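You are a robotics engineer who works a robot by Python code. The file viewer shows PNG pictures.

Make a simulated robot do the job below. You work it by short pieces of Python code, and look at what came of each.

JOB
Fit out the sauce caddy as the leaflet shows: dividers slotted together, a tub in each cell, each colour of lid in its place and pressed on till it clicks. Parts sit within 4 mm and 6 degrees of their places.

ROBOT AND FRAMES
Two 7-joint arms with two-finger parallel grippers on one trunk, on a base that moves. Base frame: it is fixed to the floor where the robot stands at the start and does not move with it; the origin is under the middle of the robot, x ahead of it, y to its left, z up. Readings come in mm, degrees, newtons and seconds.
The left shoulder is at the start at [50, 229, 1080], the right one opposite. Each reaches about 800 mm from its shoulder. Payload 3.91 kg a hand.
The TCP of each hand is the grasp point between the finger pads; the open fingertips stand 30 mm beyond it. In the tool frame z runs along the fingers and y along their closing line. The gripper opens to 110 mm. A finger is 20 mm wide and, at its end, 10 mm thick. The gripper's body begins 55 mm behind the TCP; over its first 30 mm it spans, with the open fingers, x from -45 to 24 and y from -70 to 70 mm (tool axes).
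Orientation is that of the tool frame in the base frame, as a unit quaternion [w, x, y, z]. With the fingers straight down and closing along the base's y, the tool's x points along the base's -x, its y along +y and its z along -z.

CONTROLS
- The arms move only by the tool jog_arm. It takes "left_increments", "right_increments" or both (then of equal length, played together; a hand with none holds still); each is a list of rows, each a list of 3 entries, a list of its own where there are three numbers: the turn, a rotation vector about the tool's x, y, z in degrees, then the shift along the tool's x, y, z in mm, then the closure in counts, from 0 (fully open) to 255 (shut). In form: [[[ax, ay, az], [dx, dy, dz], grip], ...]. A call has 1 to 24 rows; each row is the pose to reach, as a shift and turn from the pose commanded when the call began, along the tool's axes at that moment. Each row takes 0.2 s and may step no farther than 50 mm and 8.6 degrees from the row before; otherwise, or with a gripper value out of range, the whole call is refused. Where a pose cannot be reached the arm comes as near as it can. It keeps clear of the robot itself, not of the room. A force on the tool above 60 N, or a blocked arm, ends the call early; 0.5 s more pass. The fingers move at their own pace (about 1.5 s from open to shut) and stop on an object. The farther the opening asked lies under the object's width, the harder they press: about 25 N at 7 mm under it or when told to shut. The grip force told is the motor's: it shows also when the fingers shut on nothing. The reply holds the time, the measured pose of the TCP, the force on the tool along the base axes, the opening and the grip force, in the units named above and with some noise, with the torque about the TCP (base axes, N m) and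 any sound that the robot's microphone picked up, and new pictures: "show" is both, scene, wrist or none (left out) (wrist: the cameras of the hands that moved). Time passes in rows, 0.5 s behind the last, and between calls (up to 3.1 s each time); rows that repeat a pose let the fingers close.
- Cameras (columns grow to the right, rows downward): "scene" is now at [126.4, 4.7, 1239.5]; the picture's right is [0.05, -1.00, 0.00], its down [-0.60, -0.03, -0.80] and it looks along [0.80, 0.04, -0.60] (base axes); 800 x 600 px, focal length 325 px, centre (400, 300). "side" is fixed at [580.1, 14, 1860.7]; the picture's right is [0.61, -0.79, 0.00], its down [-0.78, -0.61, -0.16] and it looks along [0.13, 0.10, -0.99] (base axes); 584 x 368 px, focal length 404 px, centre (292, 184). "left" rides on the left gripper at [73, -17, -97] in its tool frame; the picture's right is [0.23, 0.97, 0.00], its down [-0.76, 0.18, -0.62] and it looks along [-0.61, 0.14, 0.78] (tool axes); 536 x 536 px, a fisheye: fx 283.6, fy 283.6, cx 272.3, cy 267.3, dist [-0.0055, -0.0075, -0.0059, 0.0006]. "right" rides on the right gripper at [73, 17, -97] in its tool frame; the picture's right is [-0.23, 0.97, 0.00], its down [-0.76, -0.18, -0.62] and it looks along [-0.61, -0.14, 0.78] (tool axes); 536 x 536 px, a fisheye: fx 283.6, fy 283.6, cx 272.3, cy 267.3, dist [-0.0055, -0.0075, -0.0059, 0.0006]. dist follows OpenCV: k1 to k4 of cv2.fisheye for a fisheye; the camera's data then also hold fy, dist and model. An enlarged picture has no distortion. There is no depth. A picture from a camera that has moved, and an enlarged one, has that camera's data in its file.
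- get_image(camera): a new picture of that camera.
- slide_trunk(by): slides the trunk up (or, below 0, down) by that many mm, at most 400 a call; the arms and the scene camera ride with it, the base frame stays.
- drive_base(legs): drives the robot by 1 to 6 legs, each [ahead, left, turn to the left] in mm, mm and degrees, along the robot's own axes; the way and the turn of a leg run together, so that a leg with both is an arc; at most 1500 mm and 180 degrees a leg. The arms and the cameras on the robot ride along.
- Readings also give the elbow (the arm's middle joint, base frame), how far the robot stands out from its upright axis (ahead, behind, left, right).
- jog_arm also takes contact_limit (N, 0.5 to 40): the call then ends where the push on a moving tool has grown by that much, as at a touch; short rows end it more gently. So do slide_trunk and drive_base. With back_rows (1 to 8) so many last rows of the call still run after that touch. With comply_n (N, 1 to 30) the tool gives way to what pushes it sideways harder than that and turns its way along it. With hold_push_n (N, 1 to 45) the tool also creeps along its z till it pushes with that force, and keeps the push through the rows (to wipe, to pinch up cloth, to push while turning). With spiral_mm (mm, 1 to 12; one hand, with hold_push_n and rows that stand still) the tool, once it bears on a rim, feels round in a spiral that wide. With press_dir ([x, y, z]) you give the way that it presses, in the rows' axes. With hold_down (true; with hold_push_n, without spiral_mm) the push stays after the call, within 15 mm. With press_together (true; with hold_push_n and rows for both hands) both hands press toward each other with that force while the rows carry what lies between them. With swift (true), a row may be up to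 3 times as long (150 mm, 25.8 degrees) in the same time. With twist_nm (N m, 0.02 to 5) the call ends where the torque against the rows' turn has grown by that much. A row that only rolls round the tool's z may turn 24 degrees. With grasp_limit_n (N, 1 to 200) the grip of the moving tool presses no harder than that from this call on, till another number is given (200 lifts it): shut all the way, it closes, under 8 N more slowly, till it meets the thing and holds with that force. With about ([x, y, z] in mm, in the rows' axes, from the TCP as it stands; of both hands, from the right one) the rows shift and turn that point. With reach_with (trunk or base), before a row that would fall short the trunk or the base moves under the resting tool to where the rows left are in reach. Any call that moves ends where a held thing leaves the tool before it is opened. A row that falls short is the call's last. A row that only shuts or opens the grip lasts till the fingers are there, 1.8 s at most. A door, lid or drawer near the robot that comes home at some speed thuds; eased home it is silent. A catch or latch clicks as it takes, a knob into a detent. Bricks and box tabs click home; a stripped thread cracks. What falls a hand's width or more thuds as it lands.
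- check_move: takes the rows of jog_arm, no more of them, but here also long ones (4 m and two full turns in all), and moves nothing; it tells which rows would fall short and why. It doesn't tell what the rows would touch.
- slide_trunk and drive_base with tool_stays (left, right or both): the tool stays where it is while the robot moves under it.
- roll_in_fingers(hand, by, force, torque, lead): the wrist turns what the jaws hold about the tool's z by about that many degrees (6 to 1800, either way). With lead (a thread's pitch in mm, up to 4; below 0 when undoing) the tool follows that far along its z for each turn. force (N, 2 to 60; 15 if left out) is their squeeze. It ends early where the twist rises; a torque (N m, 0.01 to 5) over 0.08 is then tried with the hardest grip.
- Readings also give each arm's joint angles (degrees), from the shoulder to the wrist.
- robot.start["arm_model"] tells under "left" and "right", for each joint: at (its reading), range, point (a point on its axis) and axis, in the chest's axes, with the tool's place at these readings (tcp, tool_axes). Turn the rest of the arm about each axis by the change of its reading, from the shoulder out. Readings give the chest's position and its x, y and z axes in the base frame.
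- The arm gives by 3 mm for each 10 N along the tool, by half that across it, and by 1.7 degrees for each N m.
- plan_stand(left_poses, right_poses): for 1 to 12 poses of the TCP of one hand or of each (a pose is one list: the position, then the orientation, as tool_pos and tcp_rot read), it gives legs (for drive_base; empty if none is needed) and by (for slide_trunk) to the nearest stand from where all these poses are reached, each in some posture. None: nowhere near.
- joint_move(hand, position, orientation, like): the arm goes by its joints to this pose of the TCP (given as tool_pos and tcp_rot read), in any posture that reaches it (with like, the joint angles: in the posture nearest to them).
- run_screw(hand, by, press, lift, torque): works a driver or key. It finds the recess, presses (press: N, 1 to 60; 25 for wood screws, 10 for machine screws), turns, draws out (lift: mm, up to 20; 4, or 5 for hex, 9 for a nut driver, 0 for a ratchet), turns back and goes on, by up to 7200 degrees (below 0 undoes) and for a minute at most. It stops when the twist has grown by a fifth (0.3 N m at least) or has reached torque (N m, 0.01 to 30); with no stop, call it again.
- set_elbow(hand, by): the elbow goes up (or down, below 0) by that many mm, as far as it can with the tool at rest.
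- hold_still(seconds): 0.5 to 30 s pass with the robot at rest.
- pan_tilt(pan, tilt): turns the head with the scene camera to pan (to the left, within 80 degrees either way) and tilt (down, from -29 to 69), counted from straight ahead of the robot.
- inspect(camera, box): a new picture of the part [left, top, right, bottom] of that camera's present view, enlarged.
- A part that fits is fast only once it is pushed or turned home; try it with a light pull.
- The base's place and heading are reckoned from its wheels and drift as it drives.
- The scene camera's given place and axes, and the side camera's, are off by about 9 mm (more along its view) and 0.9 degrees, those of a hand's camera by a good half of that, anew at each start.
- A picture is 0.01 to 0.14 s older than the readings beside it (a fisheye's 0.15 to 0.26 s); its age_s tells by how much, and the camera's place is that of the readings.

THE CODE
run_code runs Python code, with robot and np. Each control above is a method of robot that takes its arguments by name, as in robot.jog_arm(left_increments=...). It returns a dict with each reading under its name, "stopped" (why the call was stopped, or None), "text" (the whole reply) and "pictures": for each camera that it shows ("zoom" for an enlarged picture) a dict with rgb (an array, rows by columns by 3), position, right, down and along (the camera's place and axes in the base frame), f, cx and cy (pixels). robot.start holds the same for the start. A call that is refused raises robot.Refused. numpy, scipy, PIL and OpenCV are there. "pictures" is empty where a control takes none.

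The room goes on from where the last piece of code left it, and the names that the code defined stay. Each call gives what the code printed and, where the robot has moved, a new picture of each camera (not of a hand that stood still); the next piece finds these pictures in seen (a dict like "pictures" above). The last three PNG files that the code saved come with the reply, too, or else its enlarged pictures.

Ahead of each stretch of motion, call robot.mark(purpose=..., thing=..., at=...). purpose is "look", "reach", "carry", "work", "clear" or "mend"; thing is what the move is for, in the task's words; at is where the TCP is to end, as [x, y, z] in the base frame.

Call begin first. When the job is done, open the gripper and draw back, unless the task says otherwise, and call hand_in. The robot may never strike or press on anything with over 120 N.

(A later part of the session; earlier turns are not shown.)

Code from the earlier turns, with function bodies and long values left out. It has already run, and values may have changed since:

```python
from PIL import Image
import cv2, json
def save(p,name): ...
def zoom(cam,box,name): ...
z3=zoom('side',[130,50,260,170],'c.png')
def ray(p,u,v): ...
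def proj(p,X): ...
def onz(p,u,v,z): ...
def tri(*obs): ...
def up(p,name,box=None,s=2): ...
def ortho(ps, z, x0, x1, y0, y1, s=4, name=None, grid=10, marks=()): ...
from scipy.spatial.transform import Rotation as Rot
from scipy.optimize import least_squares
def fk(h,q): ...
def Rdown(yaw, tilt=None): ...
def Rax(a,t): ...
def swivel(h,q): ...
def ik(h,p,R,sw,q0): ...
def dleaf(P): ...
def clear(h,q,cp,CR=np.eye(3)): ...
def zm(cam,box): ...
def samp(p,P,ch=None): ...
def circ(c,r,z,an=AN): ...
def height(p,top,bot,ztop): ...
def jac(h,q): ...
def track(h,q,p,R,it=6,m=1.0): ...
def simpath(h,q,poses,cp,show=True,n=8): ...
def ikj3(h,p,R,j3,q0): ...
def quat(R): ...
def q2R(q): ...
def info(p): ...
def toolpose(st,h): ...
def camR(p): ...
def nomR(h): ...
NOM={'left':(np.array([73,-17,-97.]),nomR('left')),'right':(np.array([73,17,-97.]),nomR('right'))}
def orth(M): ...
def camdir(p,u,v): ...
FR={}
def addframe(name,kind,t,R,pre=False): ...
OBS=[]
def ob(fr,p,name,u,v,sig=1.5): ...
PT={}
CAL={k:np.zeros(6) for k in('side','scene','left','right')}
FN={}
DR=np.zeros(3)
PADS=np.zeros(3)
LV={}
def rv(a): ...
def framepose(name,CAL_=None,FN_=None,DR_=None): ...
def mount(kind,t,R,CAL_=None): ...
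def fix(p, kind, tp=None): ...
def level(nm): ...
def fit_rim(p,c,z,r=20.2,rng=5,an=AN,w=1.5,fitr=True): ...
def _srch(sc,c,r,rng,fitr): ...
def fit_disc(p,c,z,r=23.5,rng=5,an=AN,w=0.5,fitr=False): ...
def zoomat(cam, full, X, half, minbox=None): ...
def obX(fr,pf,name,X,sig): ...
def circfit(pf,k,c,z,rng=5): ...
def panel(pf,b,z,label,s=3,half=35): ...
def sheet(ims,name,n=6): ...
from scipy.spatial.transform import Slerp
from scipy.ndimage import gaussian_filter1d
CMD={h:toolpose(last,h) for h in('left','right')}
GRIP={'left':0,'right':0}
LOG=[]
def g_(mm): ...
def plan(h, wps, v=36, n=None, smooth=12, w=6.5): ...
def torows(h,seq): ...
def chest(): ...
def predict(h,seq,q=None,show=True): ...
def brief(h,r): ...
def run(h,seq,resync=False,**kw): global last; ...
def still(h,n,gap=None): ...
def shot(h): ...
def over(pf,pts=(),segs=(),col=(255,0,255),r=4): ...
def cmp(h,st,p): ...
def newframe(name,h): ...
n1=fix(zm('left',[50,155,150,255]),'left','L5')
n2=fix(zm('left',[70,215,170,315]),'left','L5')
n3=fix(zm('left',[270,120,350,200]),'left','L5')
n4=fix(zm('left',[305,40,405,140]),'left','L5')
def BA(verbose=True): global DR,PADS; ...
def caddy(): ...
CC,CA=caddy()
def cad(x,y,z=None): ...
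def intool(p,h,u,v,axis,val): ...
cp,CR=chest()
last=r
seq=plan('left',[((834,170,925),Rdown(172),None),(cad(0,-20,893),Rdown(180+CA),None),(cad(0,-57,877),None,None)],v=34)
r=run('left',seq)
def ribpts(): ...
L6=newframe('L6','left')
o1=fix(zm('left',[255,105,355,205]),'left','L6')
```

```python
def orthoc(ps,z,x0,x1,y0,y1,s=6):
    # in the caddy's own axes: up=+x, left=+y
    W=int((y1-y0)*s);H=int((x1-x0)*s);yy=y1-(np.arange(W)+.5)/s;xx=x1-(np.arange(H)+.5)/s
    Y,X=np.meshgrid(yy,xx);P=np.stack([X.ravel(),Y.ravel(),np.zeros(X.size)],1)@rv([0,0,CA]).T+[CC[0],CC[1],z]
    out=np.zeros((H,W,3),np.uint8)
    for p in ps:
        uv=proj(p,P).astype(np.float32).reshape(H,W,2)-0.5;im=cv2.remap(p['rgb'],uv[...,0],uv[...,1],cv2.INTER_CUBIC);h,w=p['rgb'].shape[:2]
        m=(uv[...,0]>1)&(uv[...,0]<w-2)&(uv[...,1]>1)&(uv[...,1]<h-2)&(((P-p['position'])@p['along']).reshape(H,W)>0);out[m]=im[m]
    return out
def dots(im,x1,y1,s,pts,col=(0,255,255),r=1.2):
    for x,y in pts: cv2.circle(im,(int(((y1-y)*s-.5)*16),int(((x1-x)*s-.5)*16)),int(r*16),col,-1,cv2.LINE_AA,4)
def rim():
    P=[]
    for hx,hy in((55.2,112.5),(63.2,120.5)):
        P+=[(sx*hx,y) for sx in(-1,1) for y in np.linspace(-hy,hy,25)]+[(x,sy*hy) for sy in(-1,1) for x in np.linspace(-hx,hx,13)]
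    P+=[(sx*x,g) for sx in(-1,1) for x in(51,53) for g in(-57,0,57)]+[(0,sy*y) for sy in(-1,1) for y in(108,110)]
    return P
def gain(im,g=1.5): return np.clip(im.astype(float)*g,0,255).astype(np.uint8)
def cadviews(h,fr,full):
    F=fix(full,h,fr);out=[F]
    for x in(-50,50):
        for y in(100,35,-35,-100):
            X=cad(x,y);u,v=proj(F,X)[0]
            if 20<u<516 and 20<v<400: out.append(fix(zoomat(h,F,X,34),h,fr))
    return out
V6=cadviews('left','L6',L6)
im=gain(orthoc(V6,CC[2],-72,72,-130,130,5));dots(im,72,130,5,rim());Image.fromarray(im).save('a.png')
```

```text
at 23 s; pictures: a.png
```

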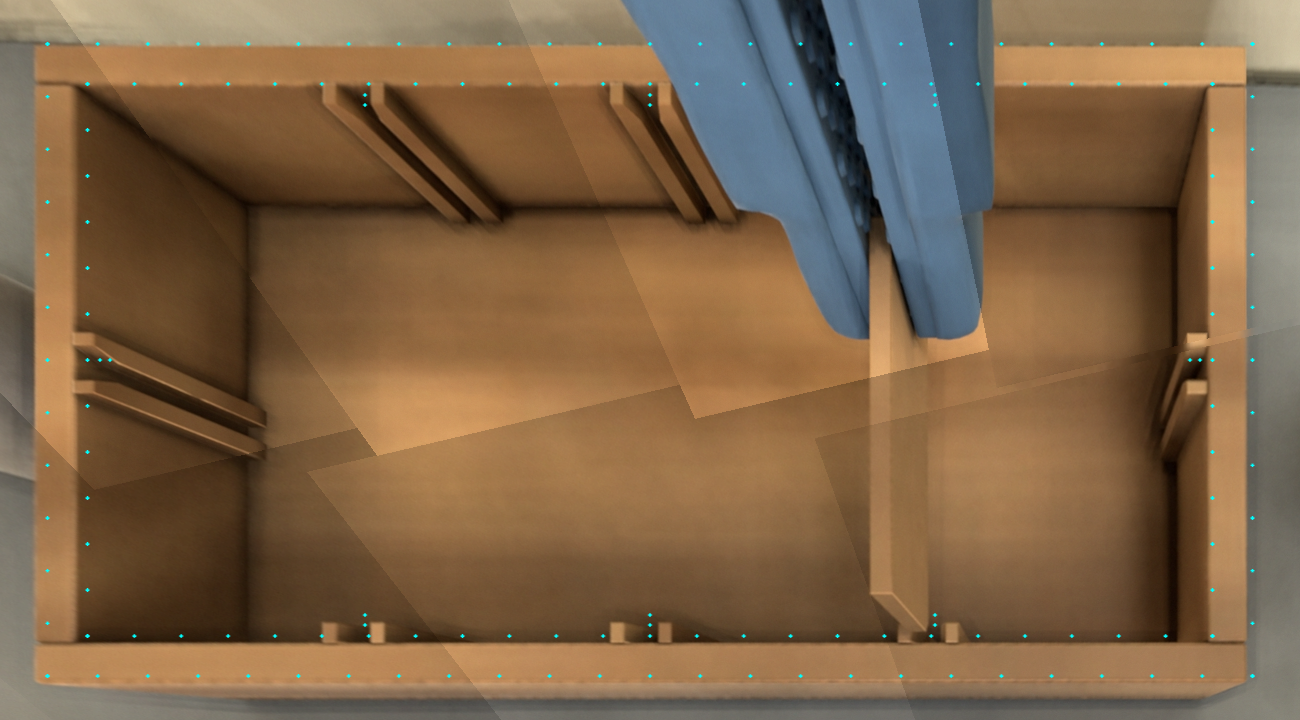

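```python
def opx(u,v,x1=72,y1=130,s=5): return cad(x1-v/s,y1-u/s)
for nm,u,v in [('inBL',76,85),('inBR',1208,86),('inFL',77,641),('inFR',1208,642),('BL',35,45),('BR',1247,47),('FR',1247,683),('FL',36,681)]: obX('L6',V6[0],nm,opx(u,v),0.25)
gr=[opx(928.5,642),opx(641.5,642),opx(353.5,642)]
dirs=[camR(V6[0]).T@(g-V6[0]['position']) for g in gr]
BA();CC,CA=caddy();print(CC,CA,np.linalg.norm(PT['inBL']-PT['inBR']),np.linalg.norm(PT['inFL']-PT['inFR']),np.linalg.norm(PT['inBL']-PT['inFL']),np.linalg.norm(PT['inBR']-PT['inFR']))
F6=fix(L6,'left','L6')
def tocad(X): return rv([0,0,-CA])@(np.array(X)-CC)
for d in dirs:
    w=camR(F6)@d;X=F6['position']+w*(CC[2]-F6['position'][2])/w[2];print('groove',tocad(X))
t6,R6=framepose('L6');print('tool',t6,tocad(t6),'yaw',np.degrees(np.arctan2(R6[1,0],R6[0,0]))%360-180-CA,'z axis',R6[:,2]*57.3)
o1=fix(o1,'left','L6')
for u,v in [(289,268),(325,274)]: X=intool(o1,'left',u,v,2,12.3);print('top',X,tocad(t6+R6@X))
for u,v in [(255,185),(286,192)]: X=intool(o1,'left',u,v,2,44.3);print('low',X,tocad(t6+R6@X))
print(CMD['left'][0],last['left_tool_pos'])
```

```text
cost 29.1 n 118
side [-6.12 -1.82  0.98 -0.2   0.78 -0.39]
scene [ 2.69  9.29 10.26  0.83  0.4  -0.15]
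left [-3.38 -6.4  -1.51  0.05 -0.44 -0.18]
right [ 6.47  0.35 -2.27  0.24  0.22 -0.26]
drift [-1.89  5.07  0.28] pads [-0.17  0.57 -0.02] {'cad': 818.6, 'div': 820.4, 'handle': 884.4, 'rack': 785.6, 'lid': 788.7, 'tub': 826.9}
L3 [-0.38 -0.07 -0.01 -0.01  0.    0.05]
R3 [-0.36  0.37  0.23  0.03  0.02 -0.03]
L4 [ 0.26 -0.11  0.28  0.01  0.01 -0.02]
L5 [-0.15  0.29 -0.03 -0.02  0.   -0.01]
L6 [ 0.66 -0.49 -0.35 -0.02 -0.01  0.01]
[822.35 -11.89 818.64] 1.4750030922105377 224.86251352403826 224.33936342689842 110.30349294110071 110.43878754898809
groove [-55.19 -56.8    0.  ]
groove [-55.23   0.16   0.  ]
groove [-55.27  57.27   0.  ]
tool [822.85 -69.05 876.71] [ -0.96 -57.16  58.07] yaw 0.110117374411421 z axis [  0.2    0.21 -57.3 ]
top [54.68 -1.34 12.3 ] [-55.6  -58.55  45.57]
top [54.91  1.75 12.3 ] [-55.83 -55.47  45.58]
low [54.64 -1.28 44.3 ] [-55.44 -58.38  13.57]
low [54.74  2.08 44.3 ] [-55.55 -55.02  13.58]
[824.53 -69.21 877.  ] [821.9, -68.5, 877.4]
at 23 s; pictures: none, as the robot has not moved
```

```python
p0=CMD['left'][0].copy();Rn=rv([-0.15,0.15,-0.1])@CMD['left'][1]
robot.mark(purpose='work',thing='first cross divider into its grooves',at=(p0+[0.8,0,-46]).tolist())
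seq=[(p0+[0.9,0.05,-4],Rn,255),(p0+[0.9,0.05,-9],Rn,255)]+[(p0+[0.9,0.05,-d],Rn,255) for d in (12,15,19,24,29,34,39,42,44,46)]
predict('left',seq)
r=run('left',seq,contact_limit=6)
```

```text
predict: clear [43, 39, 37, 35, 32, 29, 25, 21, 18, 15, 14, 12] err 0.0 q [  71.  -14. -118.   43.   94.  -60.   62.] sw 15
left t 25.7 pos [824.6 -69.4 831.1] off [-0.83 -0.24  0.1 ] rot off [ 0.27 -0.38  0.07] F [-0.6, 0.2, -0.5] T [-0.01, 0.02, -0.02] gap 2.3 24.9
   q [70.6, -13.3, -117.6, 43.7, 92.6, -60.8, 62.8] sw 14 clr 12 chest [ 351.4   12.1 1274.9] stopped: None
   > left joints allow a turn about the tool's z of: [230.0, -110.0]
at 26 s; pictures: scene, left, side
```

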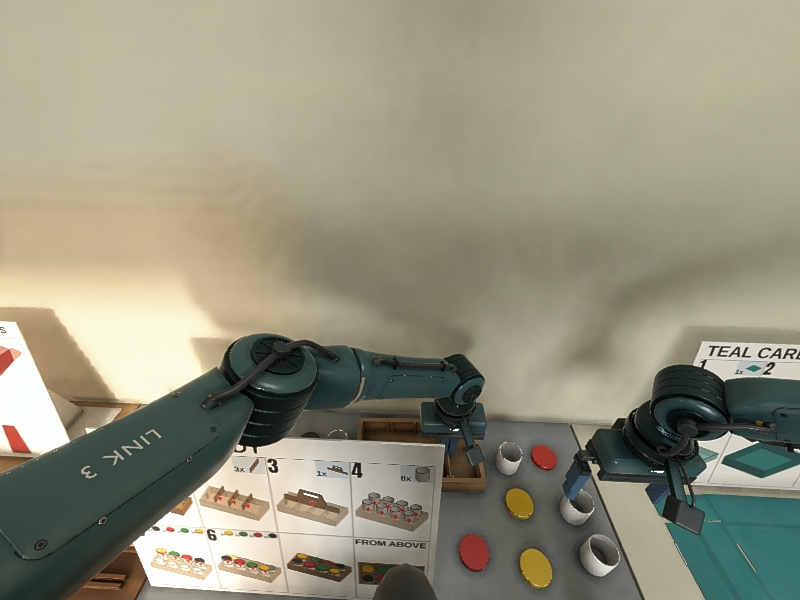

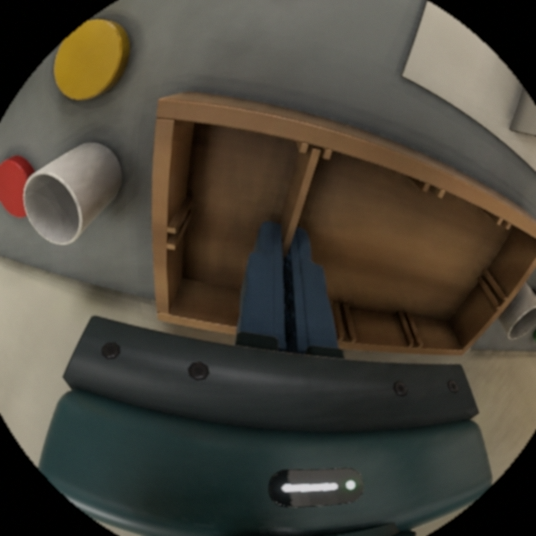

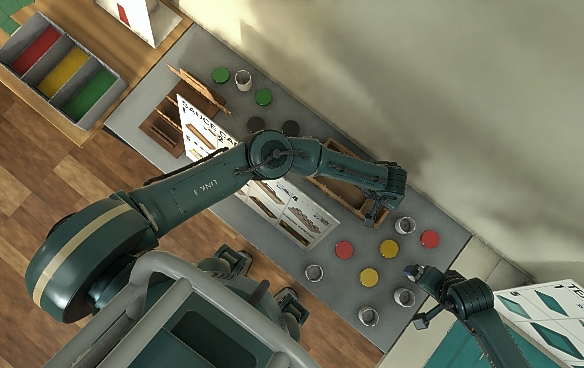

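```python
L7=newframe('L7','left');o2=fix(zm('left',[270,115,360,205]),'left','L7');V7=cadviews('left','L7',L7)
p0=CMD['left'][0].copy();Rn=CMD['left'][1]
r=run('left',[(p0+[0,0,-d],Rn,255) for d in (1,2,3,4)],contact_limit=4)
o3=zm('left',[270,115,360,205]);sheet([o2['rgb'],o3['rgb']],'a.png',2)
im=gain(orthoc(V7,CC[2],-72,72,-130,130,5));dots(im,72,130,5,rim());Image.fromarray(im).save('b.png')
```

```text
left t 27.3 pos [825.1 -68.6 830.8] off [-0.33  0.56  3.8 ] rot off [ 0.26 -0.15  0.18] F [-0.4, -0.2, 0.3] T [0.03, 0.02, -0.01] gap 2.3 25.1
   q [70.3, -13.3, -117.4, 43.5, 92.6, -60.9, 62.6] sw 14 clr 11 chest [ 351.5   12.2 1274.9] stopped: stopped in row 4 (left hand): the force on the tool changed by as much as was asked; the commanded pose now lies on the row's line, as far along as the tool got
   > left joints allow a turn about the tool's z of: [230.0, -110.0]
   > stopped in row 4 (left hand): the force on the tool changed by as much as was asked; the commanded pose now lies on the row's line, as far along as the tool got
at 27 s; pictures: scene, side, a.png, b.png
```

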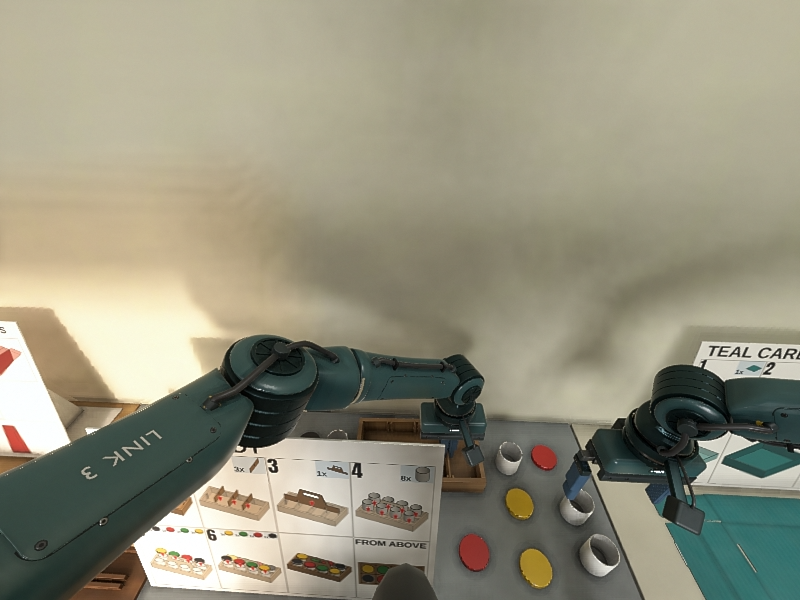

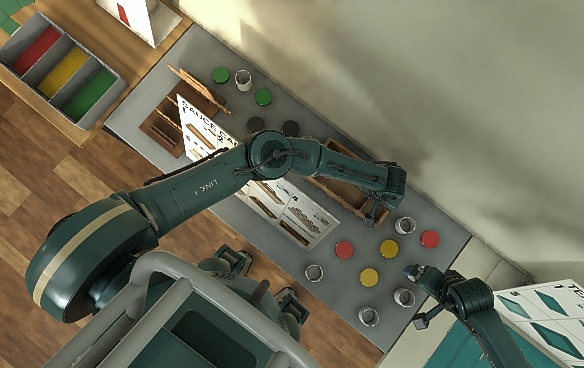

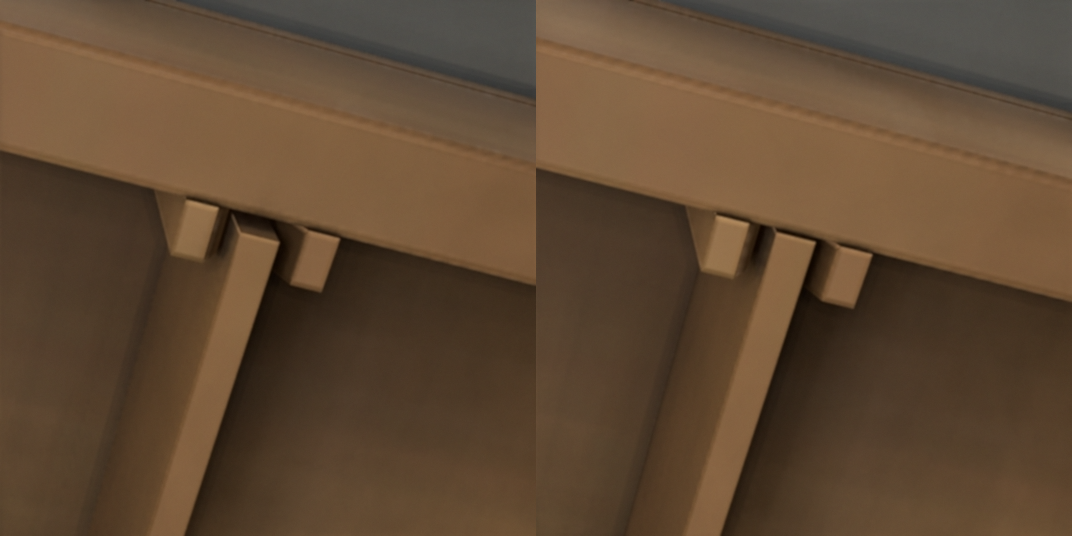

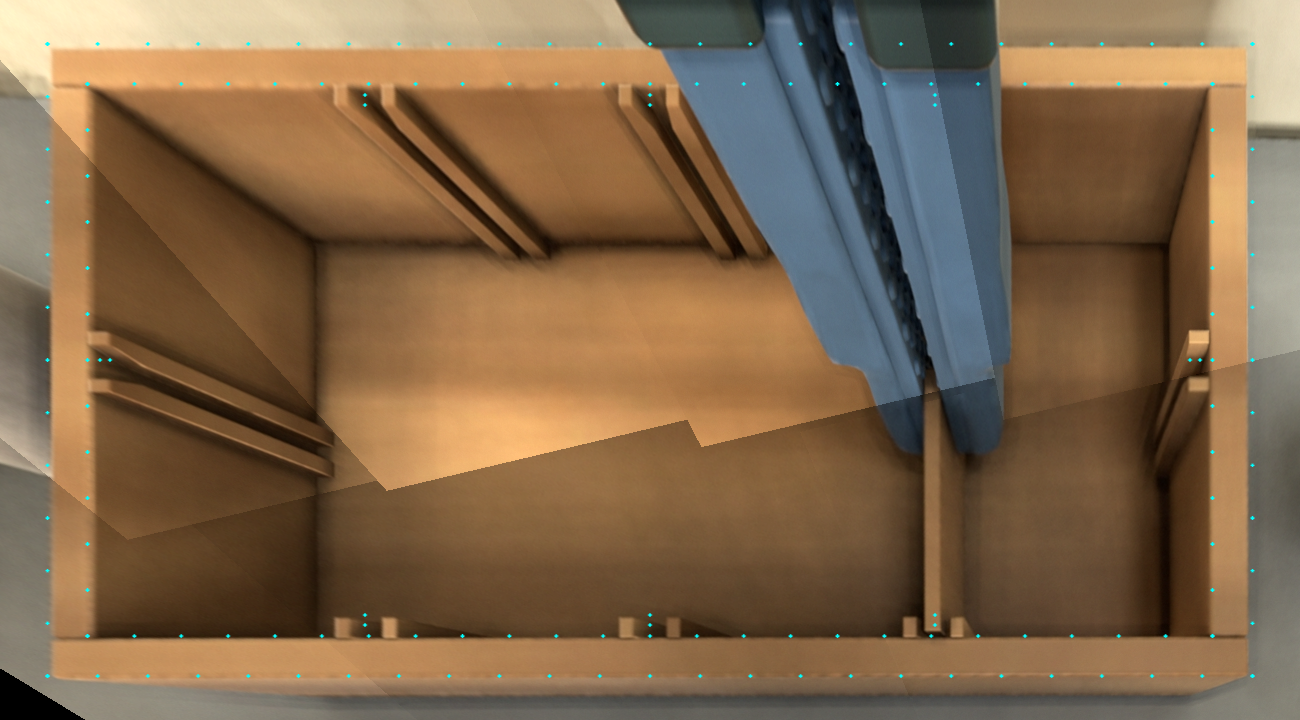

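```python
for nm,u,v in [('inBL',93,87),('inBR',1211,86),('inFL',94,637),('inFR',1212,637),('BL',53,49),('BR',1248,48),('FR',1249,676),('FL',52,676)]: obX('L7',V7[0],nm,opx(u,v),0.25)
BA();CC,CA=caddy();print(CC,CA,framepose('L7')[0],p0)
CMD['left']=(p0+[0,0,-1.3],Rn)
def run(h,seq,resync=False,**kw):
    global last
    start=CMD[h][0].copy()
    r=robot.jog_arm(**{h+'_increments':torows(h,seq)},**kw);last=r;LOG.append((h,r,seq))
    CMD[h]=(seq[-1][0].copy(),seq[-1][1].copy());GRIP[h]=seq[-1][2];brief(h,r)
    if r['stopped']:
        t=toolpose(r,h)[0]-OFF[h];P=[start]+[s[0] for s in seq];best=None
        for i in range(len(seq)):
            d=P[i+1]-P[i];s=np.clip((t-P[i])@d/max(d@d,1e-9),0,1);x=P[i]+s*d;e=np.linalg.norm(x-t)
            if best is None or e<best[0]: best=(e,x,i)
        CMD[h]=(best[1],seq[best[2]][1].copy());GRIP[h]=seq[best[2]][2];print('   cmd now',best[1],'row',best[2]+1)
    return r
OFF={'left':np.array([-1.,.4,.5]),'right':np.zeros(3)}
def back_to_rack(tgt,gap,first=()):
    p0=CMD['left'][0].copy()
    seq=still('left',1,gap);GRIP['left']=g_(gap)
    seq+=plan('left',[(p0+[0,0,55],None,None),((835,max(p0[1]+110,150),925),Rdown(170),None),((830,300,945),Rdown(145),None),((820,420,950),Rdown(115),None),((770,480,945),Rdown(92),None),((tgt[0]+25,tgt[1]+3,935),Rdown(89.55),None),((tgt[0],tgt[1],895),None,None),(tgt,None,None)],v=42,n=23)
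    return seq
d2=PT['d2TL']+(PT['d1TR']-PT['d1TL'])/2;print(d2)
robot.mark(purpose='reach',thing='second cross divider',at=[float(d2[0]),float(d2[1]),858])
seq=back_to_rack(np.array([d2[0],d2[1],858])-OFF['left'],22);q,c,e=predict('left',seq)
print(robot.check_move(left_increments=torows('left',seq))['text'])
if c>8 and e<1: r=run('left',seq)
```

```text
cost 30.2 n 126
side [-5.97 -1.54  0.99 -0.19  0.77 -0.38]
scene [ 2.83  9.33 10.27  0.83  0.39 -0.14]
left [-3.4  -6.44 -1.58  0.03 -0.44 -0.17]
right [ 6.51  0.36 -2.29  0.25  0.2  -0.26]
drift [-1.88  5.11  0.28] pads [-0.17  0.59 -0.02] {'cad': 818.6, 'div': 820.5, 'handle': 884.4, 'rack': 785.7, 'lid': 788.6, 'tub': 826.9}
R3 [-0.39  0.39  0.18  0.03  0.02 -0.03]
L4 [ 0.26 -0.12  0.27  0.01  0.01 -0.02]
L5 [-0.17  0.3  -0.09 -0.02  0.   -0.01]
L6 [ 0.66 -0.49 -0.5  -0.02  0.    0.01]
L7 [ 0.07 -0.04  0.25  0.01 -0.01 -0.01]
[822.32 -11.9  818.57] 1.4671215974687413 [824.58 -68.63 831.21] [825.43 -69.16 831.  ]
[653.23 470.91 820.5 ]
predict: clear [10, 22, 49, 52, 51, 50, 49, 48, 45, 44, 43, 45, 47, 60, 65, 67, 59, 44, 45, 45, 40, 38, 38, 38] err 0.0 q [  89.   83. -135.  103.   76.  -46.  -64.] sw 33
every row is in reach
left t 33.0 pos [653.6 473.3 859.3] off [-0.63  2.79  1.8 ] rot off [0.24 0.08 0.13] F [0.6, 0.3, 0.3] T [-0.01, -0.02, 0.0] gap 22.5 0.0
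   q [81.5, 84.3, -125.9, 103.5, 75.9, -47.6, -65.1] sw 31 clr 39 chest [ 353.3   11.3 1274.4] stopped: None
   > left joints allow a turn about the tool's z of: [100.0, -230.0]
at 33 s; pictures: scene, left, side
```

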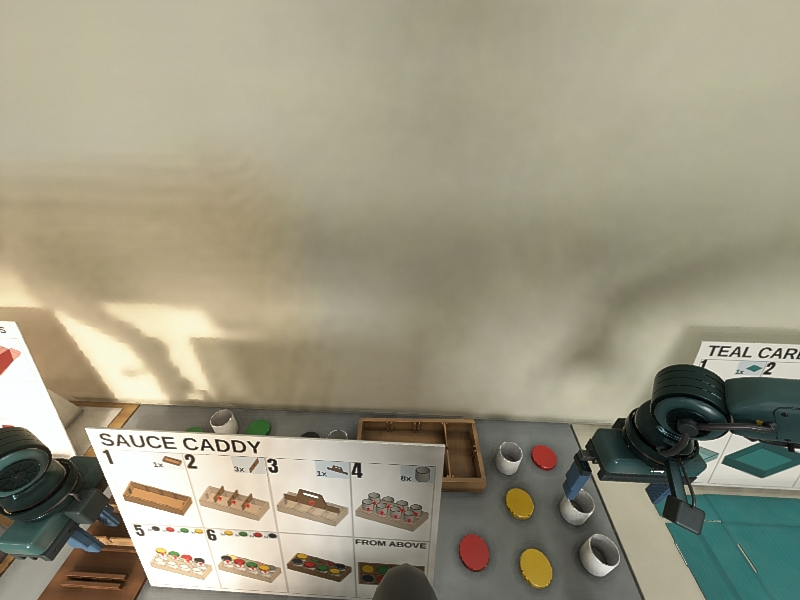

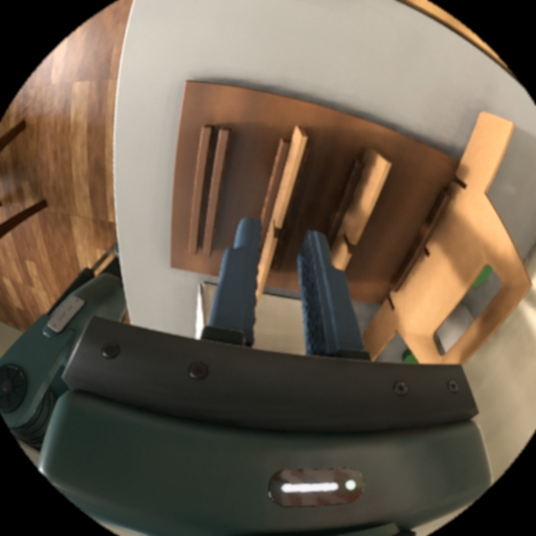

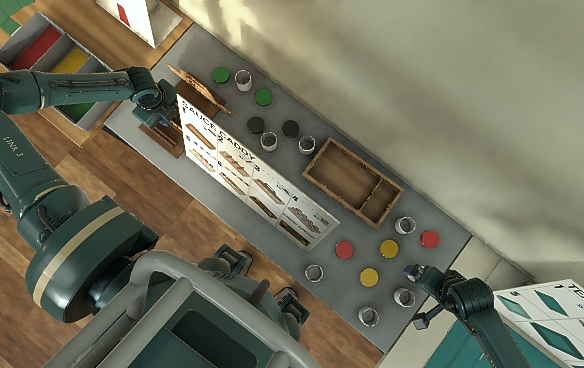

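```python
L8=newframe('L8','left')
m1=fix(zm('left',[260,105,350,195]),'left','L8');m2=fix(zm('left',[232,210,332,310]),'left','L8')
PT['d2TR']=PT['d2TL']+(PT['d1TR']-PT['d1TL'])
m3=fix(zm('left',[450,95,530,175]),'left','L8');m4=fix(zm('left',[345,130,425,210]),'left','L8')
sheet([over(m,[PT[k] for k in PT if k[:2]!='d1']) for m in (m1,m2,m3,m4)],'a.png',2);print(framepose('L8')[0],CMD['left'][0])
```

```text
[653.23 473.29 858.88] [654.23 470.51 857.5 ]
at 33 s; pictures: a.png
```

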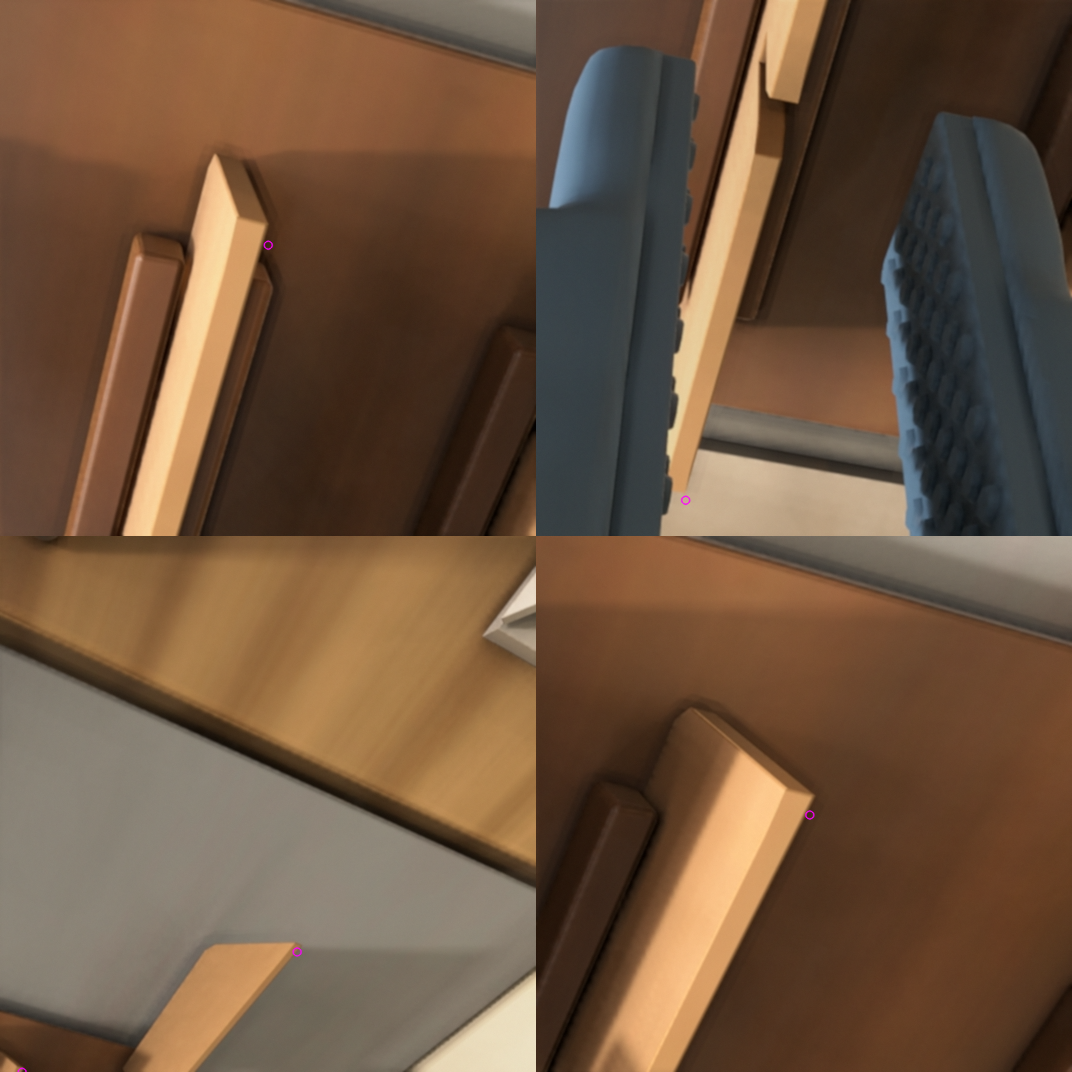

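```python
def locate(fr,obs):
    kind,t0,R0,_=FR[fr]
    def f(x):
        t,R=mount(kind,t0+x[:3],rv(x[3:])@R0);r=[]
        for X,d,s in obs:
            e=R.T@(X-t);n=np.linalg.norm(e);r+=list((e/n-d)*n/s)
        return np.r_[r,x[:3]/1.2,x[3:]/0.1]
    s=least_squares(f,np.zeros(6));FN[fr]=s.x;print('locate',fr,s.x,'rms',np.sqrt((s.fun[:-6]**2).mean()).round(2));return framepose(fr)
t8,R8=locate('L8',[(PT['d2TL'],camdir(m1,253,222),.2),(PT['d3TL'],camdir(m4,264,256),.2),(PT['longTL'],camdir(m3,294,407),.4),(PT['d2TR'],camdir(m2,140,490),.5)])
print(t8,t8-CMD['left'][0])
tg=CMD['left'][0]+(d2+[0,0,12.3]-t8);print(tg)
robot.mark(purpose='reach',thing='second cross divider',at=tg.tolist())
seq=plan('left',[(tg,Rdown(89.55),None)],n=4)+[(tg,Rdown(89.55),255)]
r=run('left',seq)
o1=zm('left',[255,105,355,205]);save(o1,'a.png')
```

```text
locate L8 [ 1.69 -1.52  0.55  0.04 -0.05 -0.09] rms 0.55
[654.92 471.77 859.43] [0.7  1.26 1.93]
[652.53 469.64 830.86]
left t 34.6 pos [652.5 470.2 830.7] off [-0.03  0.56 -0.16] rot off [ 0.16 -0.32  0.13] F [-0.4, 0.7, 0.6] T [0.04, -0.05, -0.02] gap 2.8 25.0
   q [77.2, 80.4, -127.2, 100.5, 74.2, -41.7, -62.1] sw 36 clr 35 chest [ 353.4   11.3 1274.4] stopped: None
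   > left joints allow a turn about the tool's z of: [110.0, -230.0]
at 35 s; pictures: scene, left, side, a.png
```

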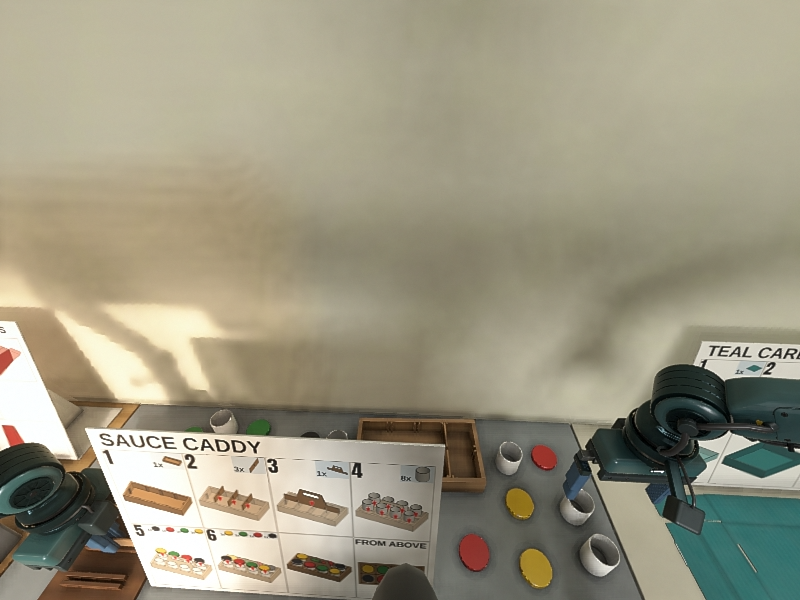

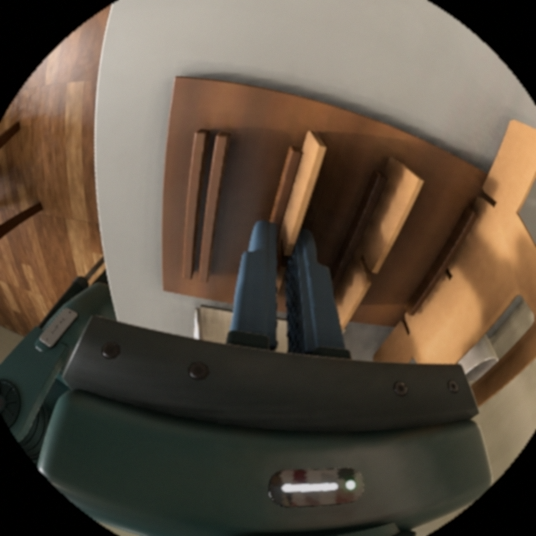

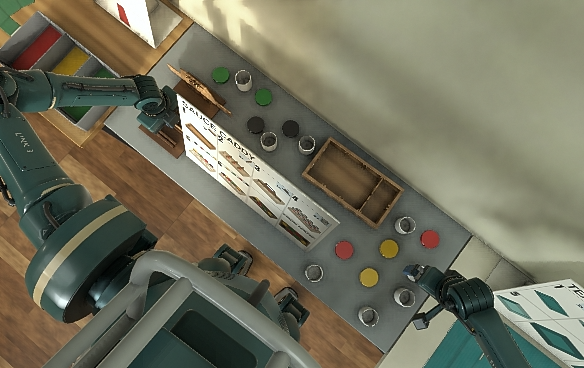

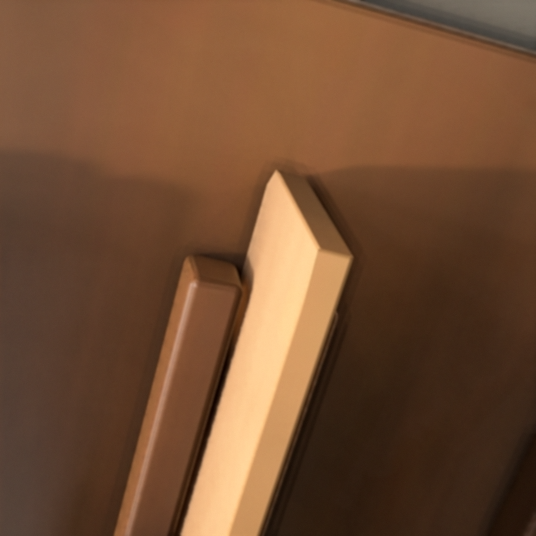

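```python
o1=zm('left',[255,105,355,205]);print(o1['age_s']);save(o1,'a.png')
def plan(h,wps,v=36,n=None,smooth=12,w=6.5,dec=3.4):
    P=[CMD[h][0]];Rs=[CMD[h][1]];G=[GRIP[h]]
    for p,R,g in wps:
        P.append(np.array(p,float));Rs.append(Rs[-1] if R is None else R);G.append(G[-1] if g is None else g_(g))
    L=[0]
    for i in range(1,len(P)):
        a=np.degrees(Rot.from_matrix(Rs[i]@Rs[i-1].T).magnitude());L.append(L[-1]+max(np.linalg.norm(P[i]-P[i-1]),a*v/w,0.01))
    L=np.array(L);N=max(int(L[-1]),20);s=np.linspace(0,L[-1],N+1);P=np.array(P)
    X=np.stack([np.interp(s,L,P[:,k]) for k in range(3)],1);Q=Slerp(L,Rot.from_matrix(Rs))(s).as_quat()
    for i in range(1,len(Q)):
        if Q[i]@Q[i-1]<0:Q[i]*=-1
    if smooth and len(P)>2:
        sg=smooth*N/L[-1];m=min(int(4*sg)+1,N-1)
        def sm(A): B=np.vstack([2*A[0]-A[m:0:-1],A,2*A[-1]-A[-2:-m-2:-1]]);return gaussian_filter1d(B,sg,axis=0)[m:-m]
        X=sm(X);Q=sm(Q)
    if n is None: n=int(np.ceil(L[-1]/v+0.8+dec/2))
    n=min(n,24);t=np.linspace(0,1,801);r0=min(.35,1.6/n);r1=min(.65,dec/n)
    u=np.minimum(1,(1-t)/r1);vel=np.minimum(np.minimum(1,t/r0),u*u*(3-2*u));c=np.cumsum(vel);c=(c-c[0])/(c[-1]-c[0]);si=np.interp(np.arange(1,n+1)/n,t,c)*L[-1]
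    out=[]
    for x in si:
        p=np.array([np.interp(x,s,X[:,k]) for k in range(3)]);q=np.array([np.interp(x,s,Q[:,k]) for k in range(4)])
        out.append((p,Rot.from_quat(q/np.linalg.norm(q)).as_matrix(),G[min(np.searchsorted(L,x-1e-9),len(G)-1)]))
    out[-1]=(P[-1],Rs[-1],G[-1]);return out
def steps(h,seq):
    P=[CMD[h][0]]+[s[0] for s in seq];R=[CMD[h][1]]+[s[1] for s in seq]
    return max(np.linalg.norm(P[i+1]-P[i]) for i in range(len(seq))).round(1),max(np.degrees(Rot.from_matrix(R[i+1]@R[i].T).magnitude()) for i in range(len(seq))).round(1)
RC=rv([-0.15,0.15,-0.1])
def to_caddy(tgt):
    p0=CMD['left'][0].copy()
    return plan('left',[(p0+[0,0,50],None,None),((max(p0[0]+20,680),480,952),None,None),((790,485,958),Rdown(95),None),((828,410,955),Rdown(120),None),((830,300,945),Rdown(148),None),((834,max(170,tgt[1]+130),925),Rdown(172),None),(tgt+[0,30,18],RC@Rdown(180+CA),None),(tgt,None,None)],v=40,n=24)
tg=cad(0,0,877)-OFF['left']
robot.mark(purpose='carry',thing='second cross divider',at=tg.tolist())
seq=to_caddy(tg);print(steps('left',seq));q,c,e=predict('left',seq)
q0=np.array(last['left_joint angles'])+[-15,0,15,0,0,0,0];predict('left',seq,q0)
```

```text
0.191
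(np.float64(41.9), np.float64(6.8))
predict: clear [37, 37, 42, 47, 47, 50, 57, 65, 70, 69, 69, 51, 45, 43, 42, 43, 45, 47, 47, 48, 48, 50, 48, 47] err 0.0 q [  77.    2. -111.   67.   86.  -65.   69.] sw 11
predict: clear [37, 37, 42, 47, 47, 50, 57, 65, 70, 69, 69, 51, 45, 43, 42, 43, 45, 47, 47, 44, 39, 31, 26, 24] err 0.0 q [ 69.   4. -98.  67.  74. -73.  68.] sw -4
at 35 s; pictures: a.png
```

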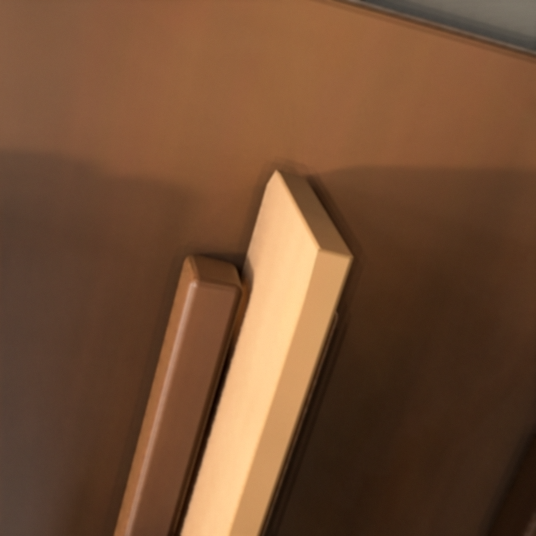

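```python
r=run('left',seq)
def need_elbow(h,pend,Rend=None,want=14):
    cp,CR=chest();seq=plan(h,[(pend,Rend,None)],n=5);q,c,e=predict(h,seq);return c<want
if need_elbow('left',CMD['left'][0]+[0,0,-47.5]):
    r=robot.set_elbow(hand='left',by=70);last=r;brief('left',r);need_elbow('left',CMD['left'][0]+[0,0,-47.5])
L9=newframe('L9','left');V9=cadviews('left','L9',L9)
im=gain(orthoc(V9,CC[2],-72,72,-130,130,5));dots(im,72,130,5,rim());Image.fromarray(im).save('b.png')
o1=fix(zm('left',[255,105,355,205]),'left','L9');save(o1,'a.png')
```

```text
left t 39.7 pos [821.5 -12.1 874.7] off [-1.82  0.2  -1.8 ] rot off [ 0.04 -0.27  0.12] F [-0.6, -0.3, -0.1] T [0.0, 0.01, 0.02] gap 2.5 24.8
   q [73.9, 3.1, -106.8, 66.8, 81.3, -67.6, 69.4] sw 6 clr 39 chest [ 353.2   11.3 1272.9] stopped: None
   > left joints allow a turn about the tool's z of: [240.0, -100.0]
predict: clear [36, 26, 16, 11, 10] err 0.0 q [  69.    0. -108.   59.   80.  -64.   66.] sw 5
left t 41.0 pos [822.5 -12.3 874.7] off [-0.82  0.   -1.8 ] rot off [-0.08 -0.27  0.12] F [-0.7, -0.9, -0.7] T [0.0, 0.02, 0.02] gap 2.5 24.9
   q [89.2, -5.5, -133.7, 67.2, 109.3, -49.9, 67.5] sw 38 clr 53 chest [ 352.4   12.  1270.1] stopped: None
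predict: clear [55, 53, 45, 40, 39] err 0.0 q [  82.   -8. -135.   59.  109.  -49.   64.] sw 37
at 41 s; pictures: scene, left, side, b.png, a.png
```

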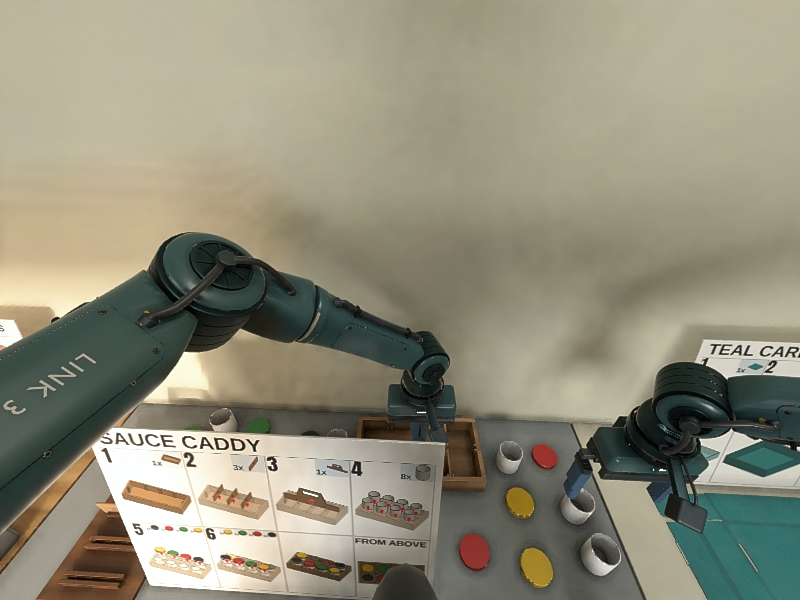

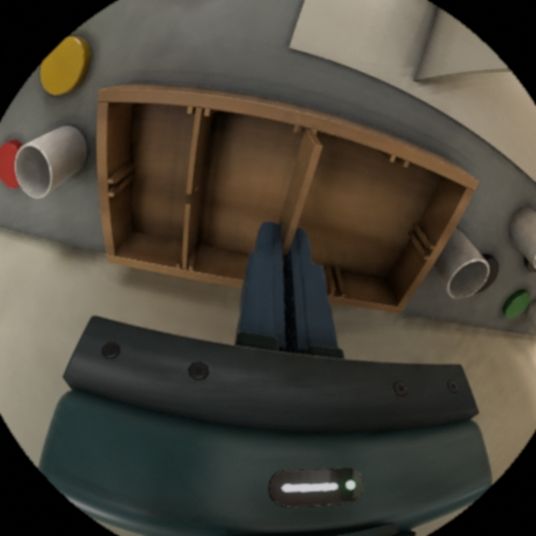

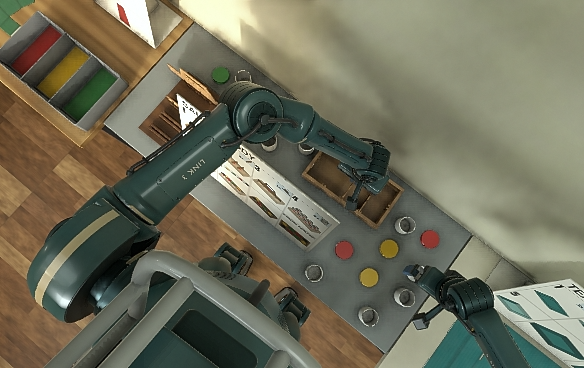

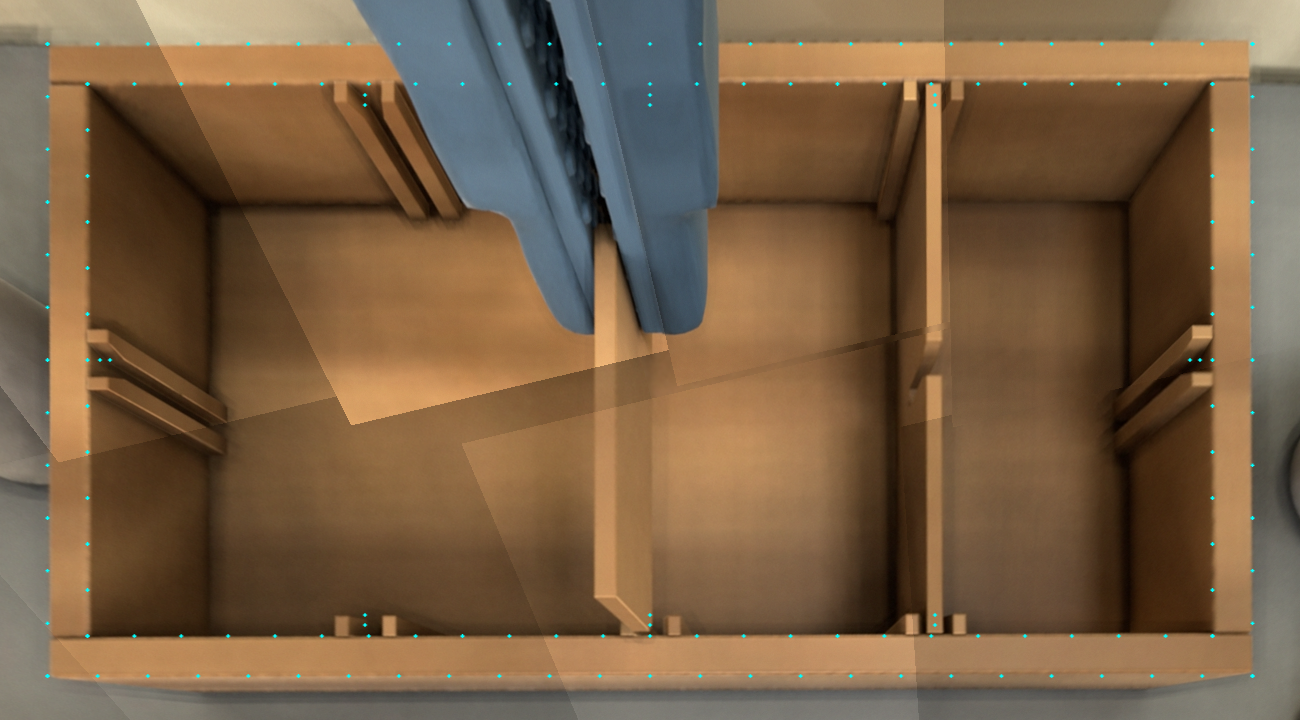

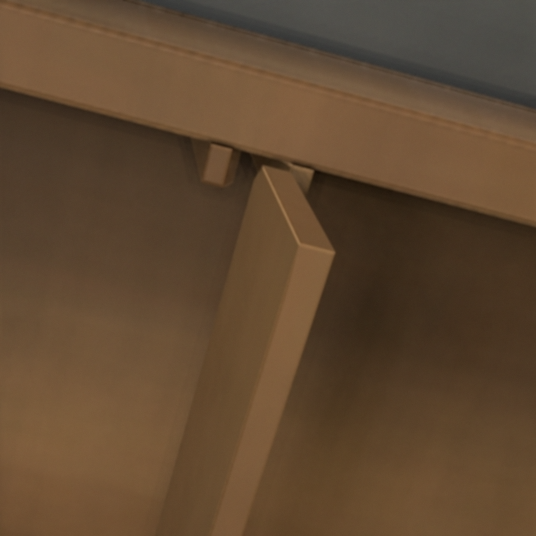

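```python
def cadlocate(fr,F,px):
    obs=[]
    for nm,(u,v) in px.items():
        d=camR(F).T@(opx(u,v)-F['position']);obs.append((PT[nm],d/np.linalg.norm(d),.2))
    return locate(fr,obs)
def divcorr(t,R,p,top,low,gy):
    T=intool(p,'left',*np.mean(top,0),2,12.3);Lo=intool(p,'left',*np.mean(low,0),2,44.3);print('in tool',T,Lo)
    c=np.array([(T[0]+Lo[0])/2-54.8,(T[1]+Lo[1])/4+0.1,47.3]);b=tocad(t+R@c)
    yaw=np.degrees(np.arctan2(R[1,0],R[0,0]))%360-180-CA
    print('bottom middle in caddy',b,'yaw',round(yaw,2),'z axis',R[:,2]*57.3)
    return rv([0,0,CA])@np.array([-b[0],gy-b[1],0]),b[2]+34,yaw
t9,R9=cadlocate('L9',V9[0],{'inBL':(90,85),'inBR':(1213,80),'inFL':(91,637),'inFR':(1214,632)})
dl,dz,yw=divcorr(t9,R9,o1,[(300,246),(335,252)],[(262,166),(292,172)],0.1);print(dl,dz,t9-CMD['left'][0])
```

```text
locate L9 [-0.3   0.14 -0.05  0.05 -0.03 -0.15] rms 0.65
in tool [56.65  0.48 12.3 ] [56.61  0.49 44.3 ]
bottom middle in caddy [-1.53 -0.03  8.6 ] yaw -0.16 z axis [  0.14  -0.18 -57.3 ]
[1.52 0.17 0.  ] 42.6014241157211 [-0.81  0.18 -2.02]
at 41 s; pictures: none, as the robot has not moved
```

```python
def insert(h,dl,dz,yw,thing,lim=5,over_=2.5):
    p0=CMD[h][0].copy();Rn=rv([0,0,-yw])@CMD[h][1]
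    robot.mark(purpose='work',thing=thing,at=(p0+dl+[0,0,-dz]).tolist())
    top=dz-34;ds=[top*.35,top*.8,top+2,top+6]+list(np.arange(top+11,dz-4,5))+[dz-2,dz,dz+over_/2,dz+over_]
    return run(h,[(p0+dl+[0,0,-d],Rn,255) for d in ds],contact_limit=lim)
r=insert('left',dl,dz,yw,'second cross divider into its grooves')
o3=zm('left',[270,115,360,205]);save(o3,'a.png')
```

```text
left t 43.7 pos [825.2 -11.7 831.4] off [0.36 0.43 0.  ] rot off [ 0.04 -0.27 -0.04] F [0.6, -0.2, -0.6] T [0.02, -0.01, 0.01] gap 2.5 25.2
   q [78.3, -4.1, -126.2, 59.4, 98.2, -53.7, 66.2] sw 26 clr 34 chest [ 352.9   11.9 1269.6] stopped: None
   > left joints allow a turn about the tool's z of: [230.0, -110.0]
at 44 s; pictures: scene, left, side, a.png
```

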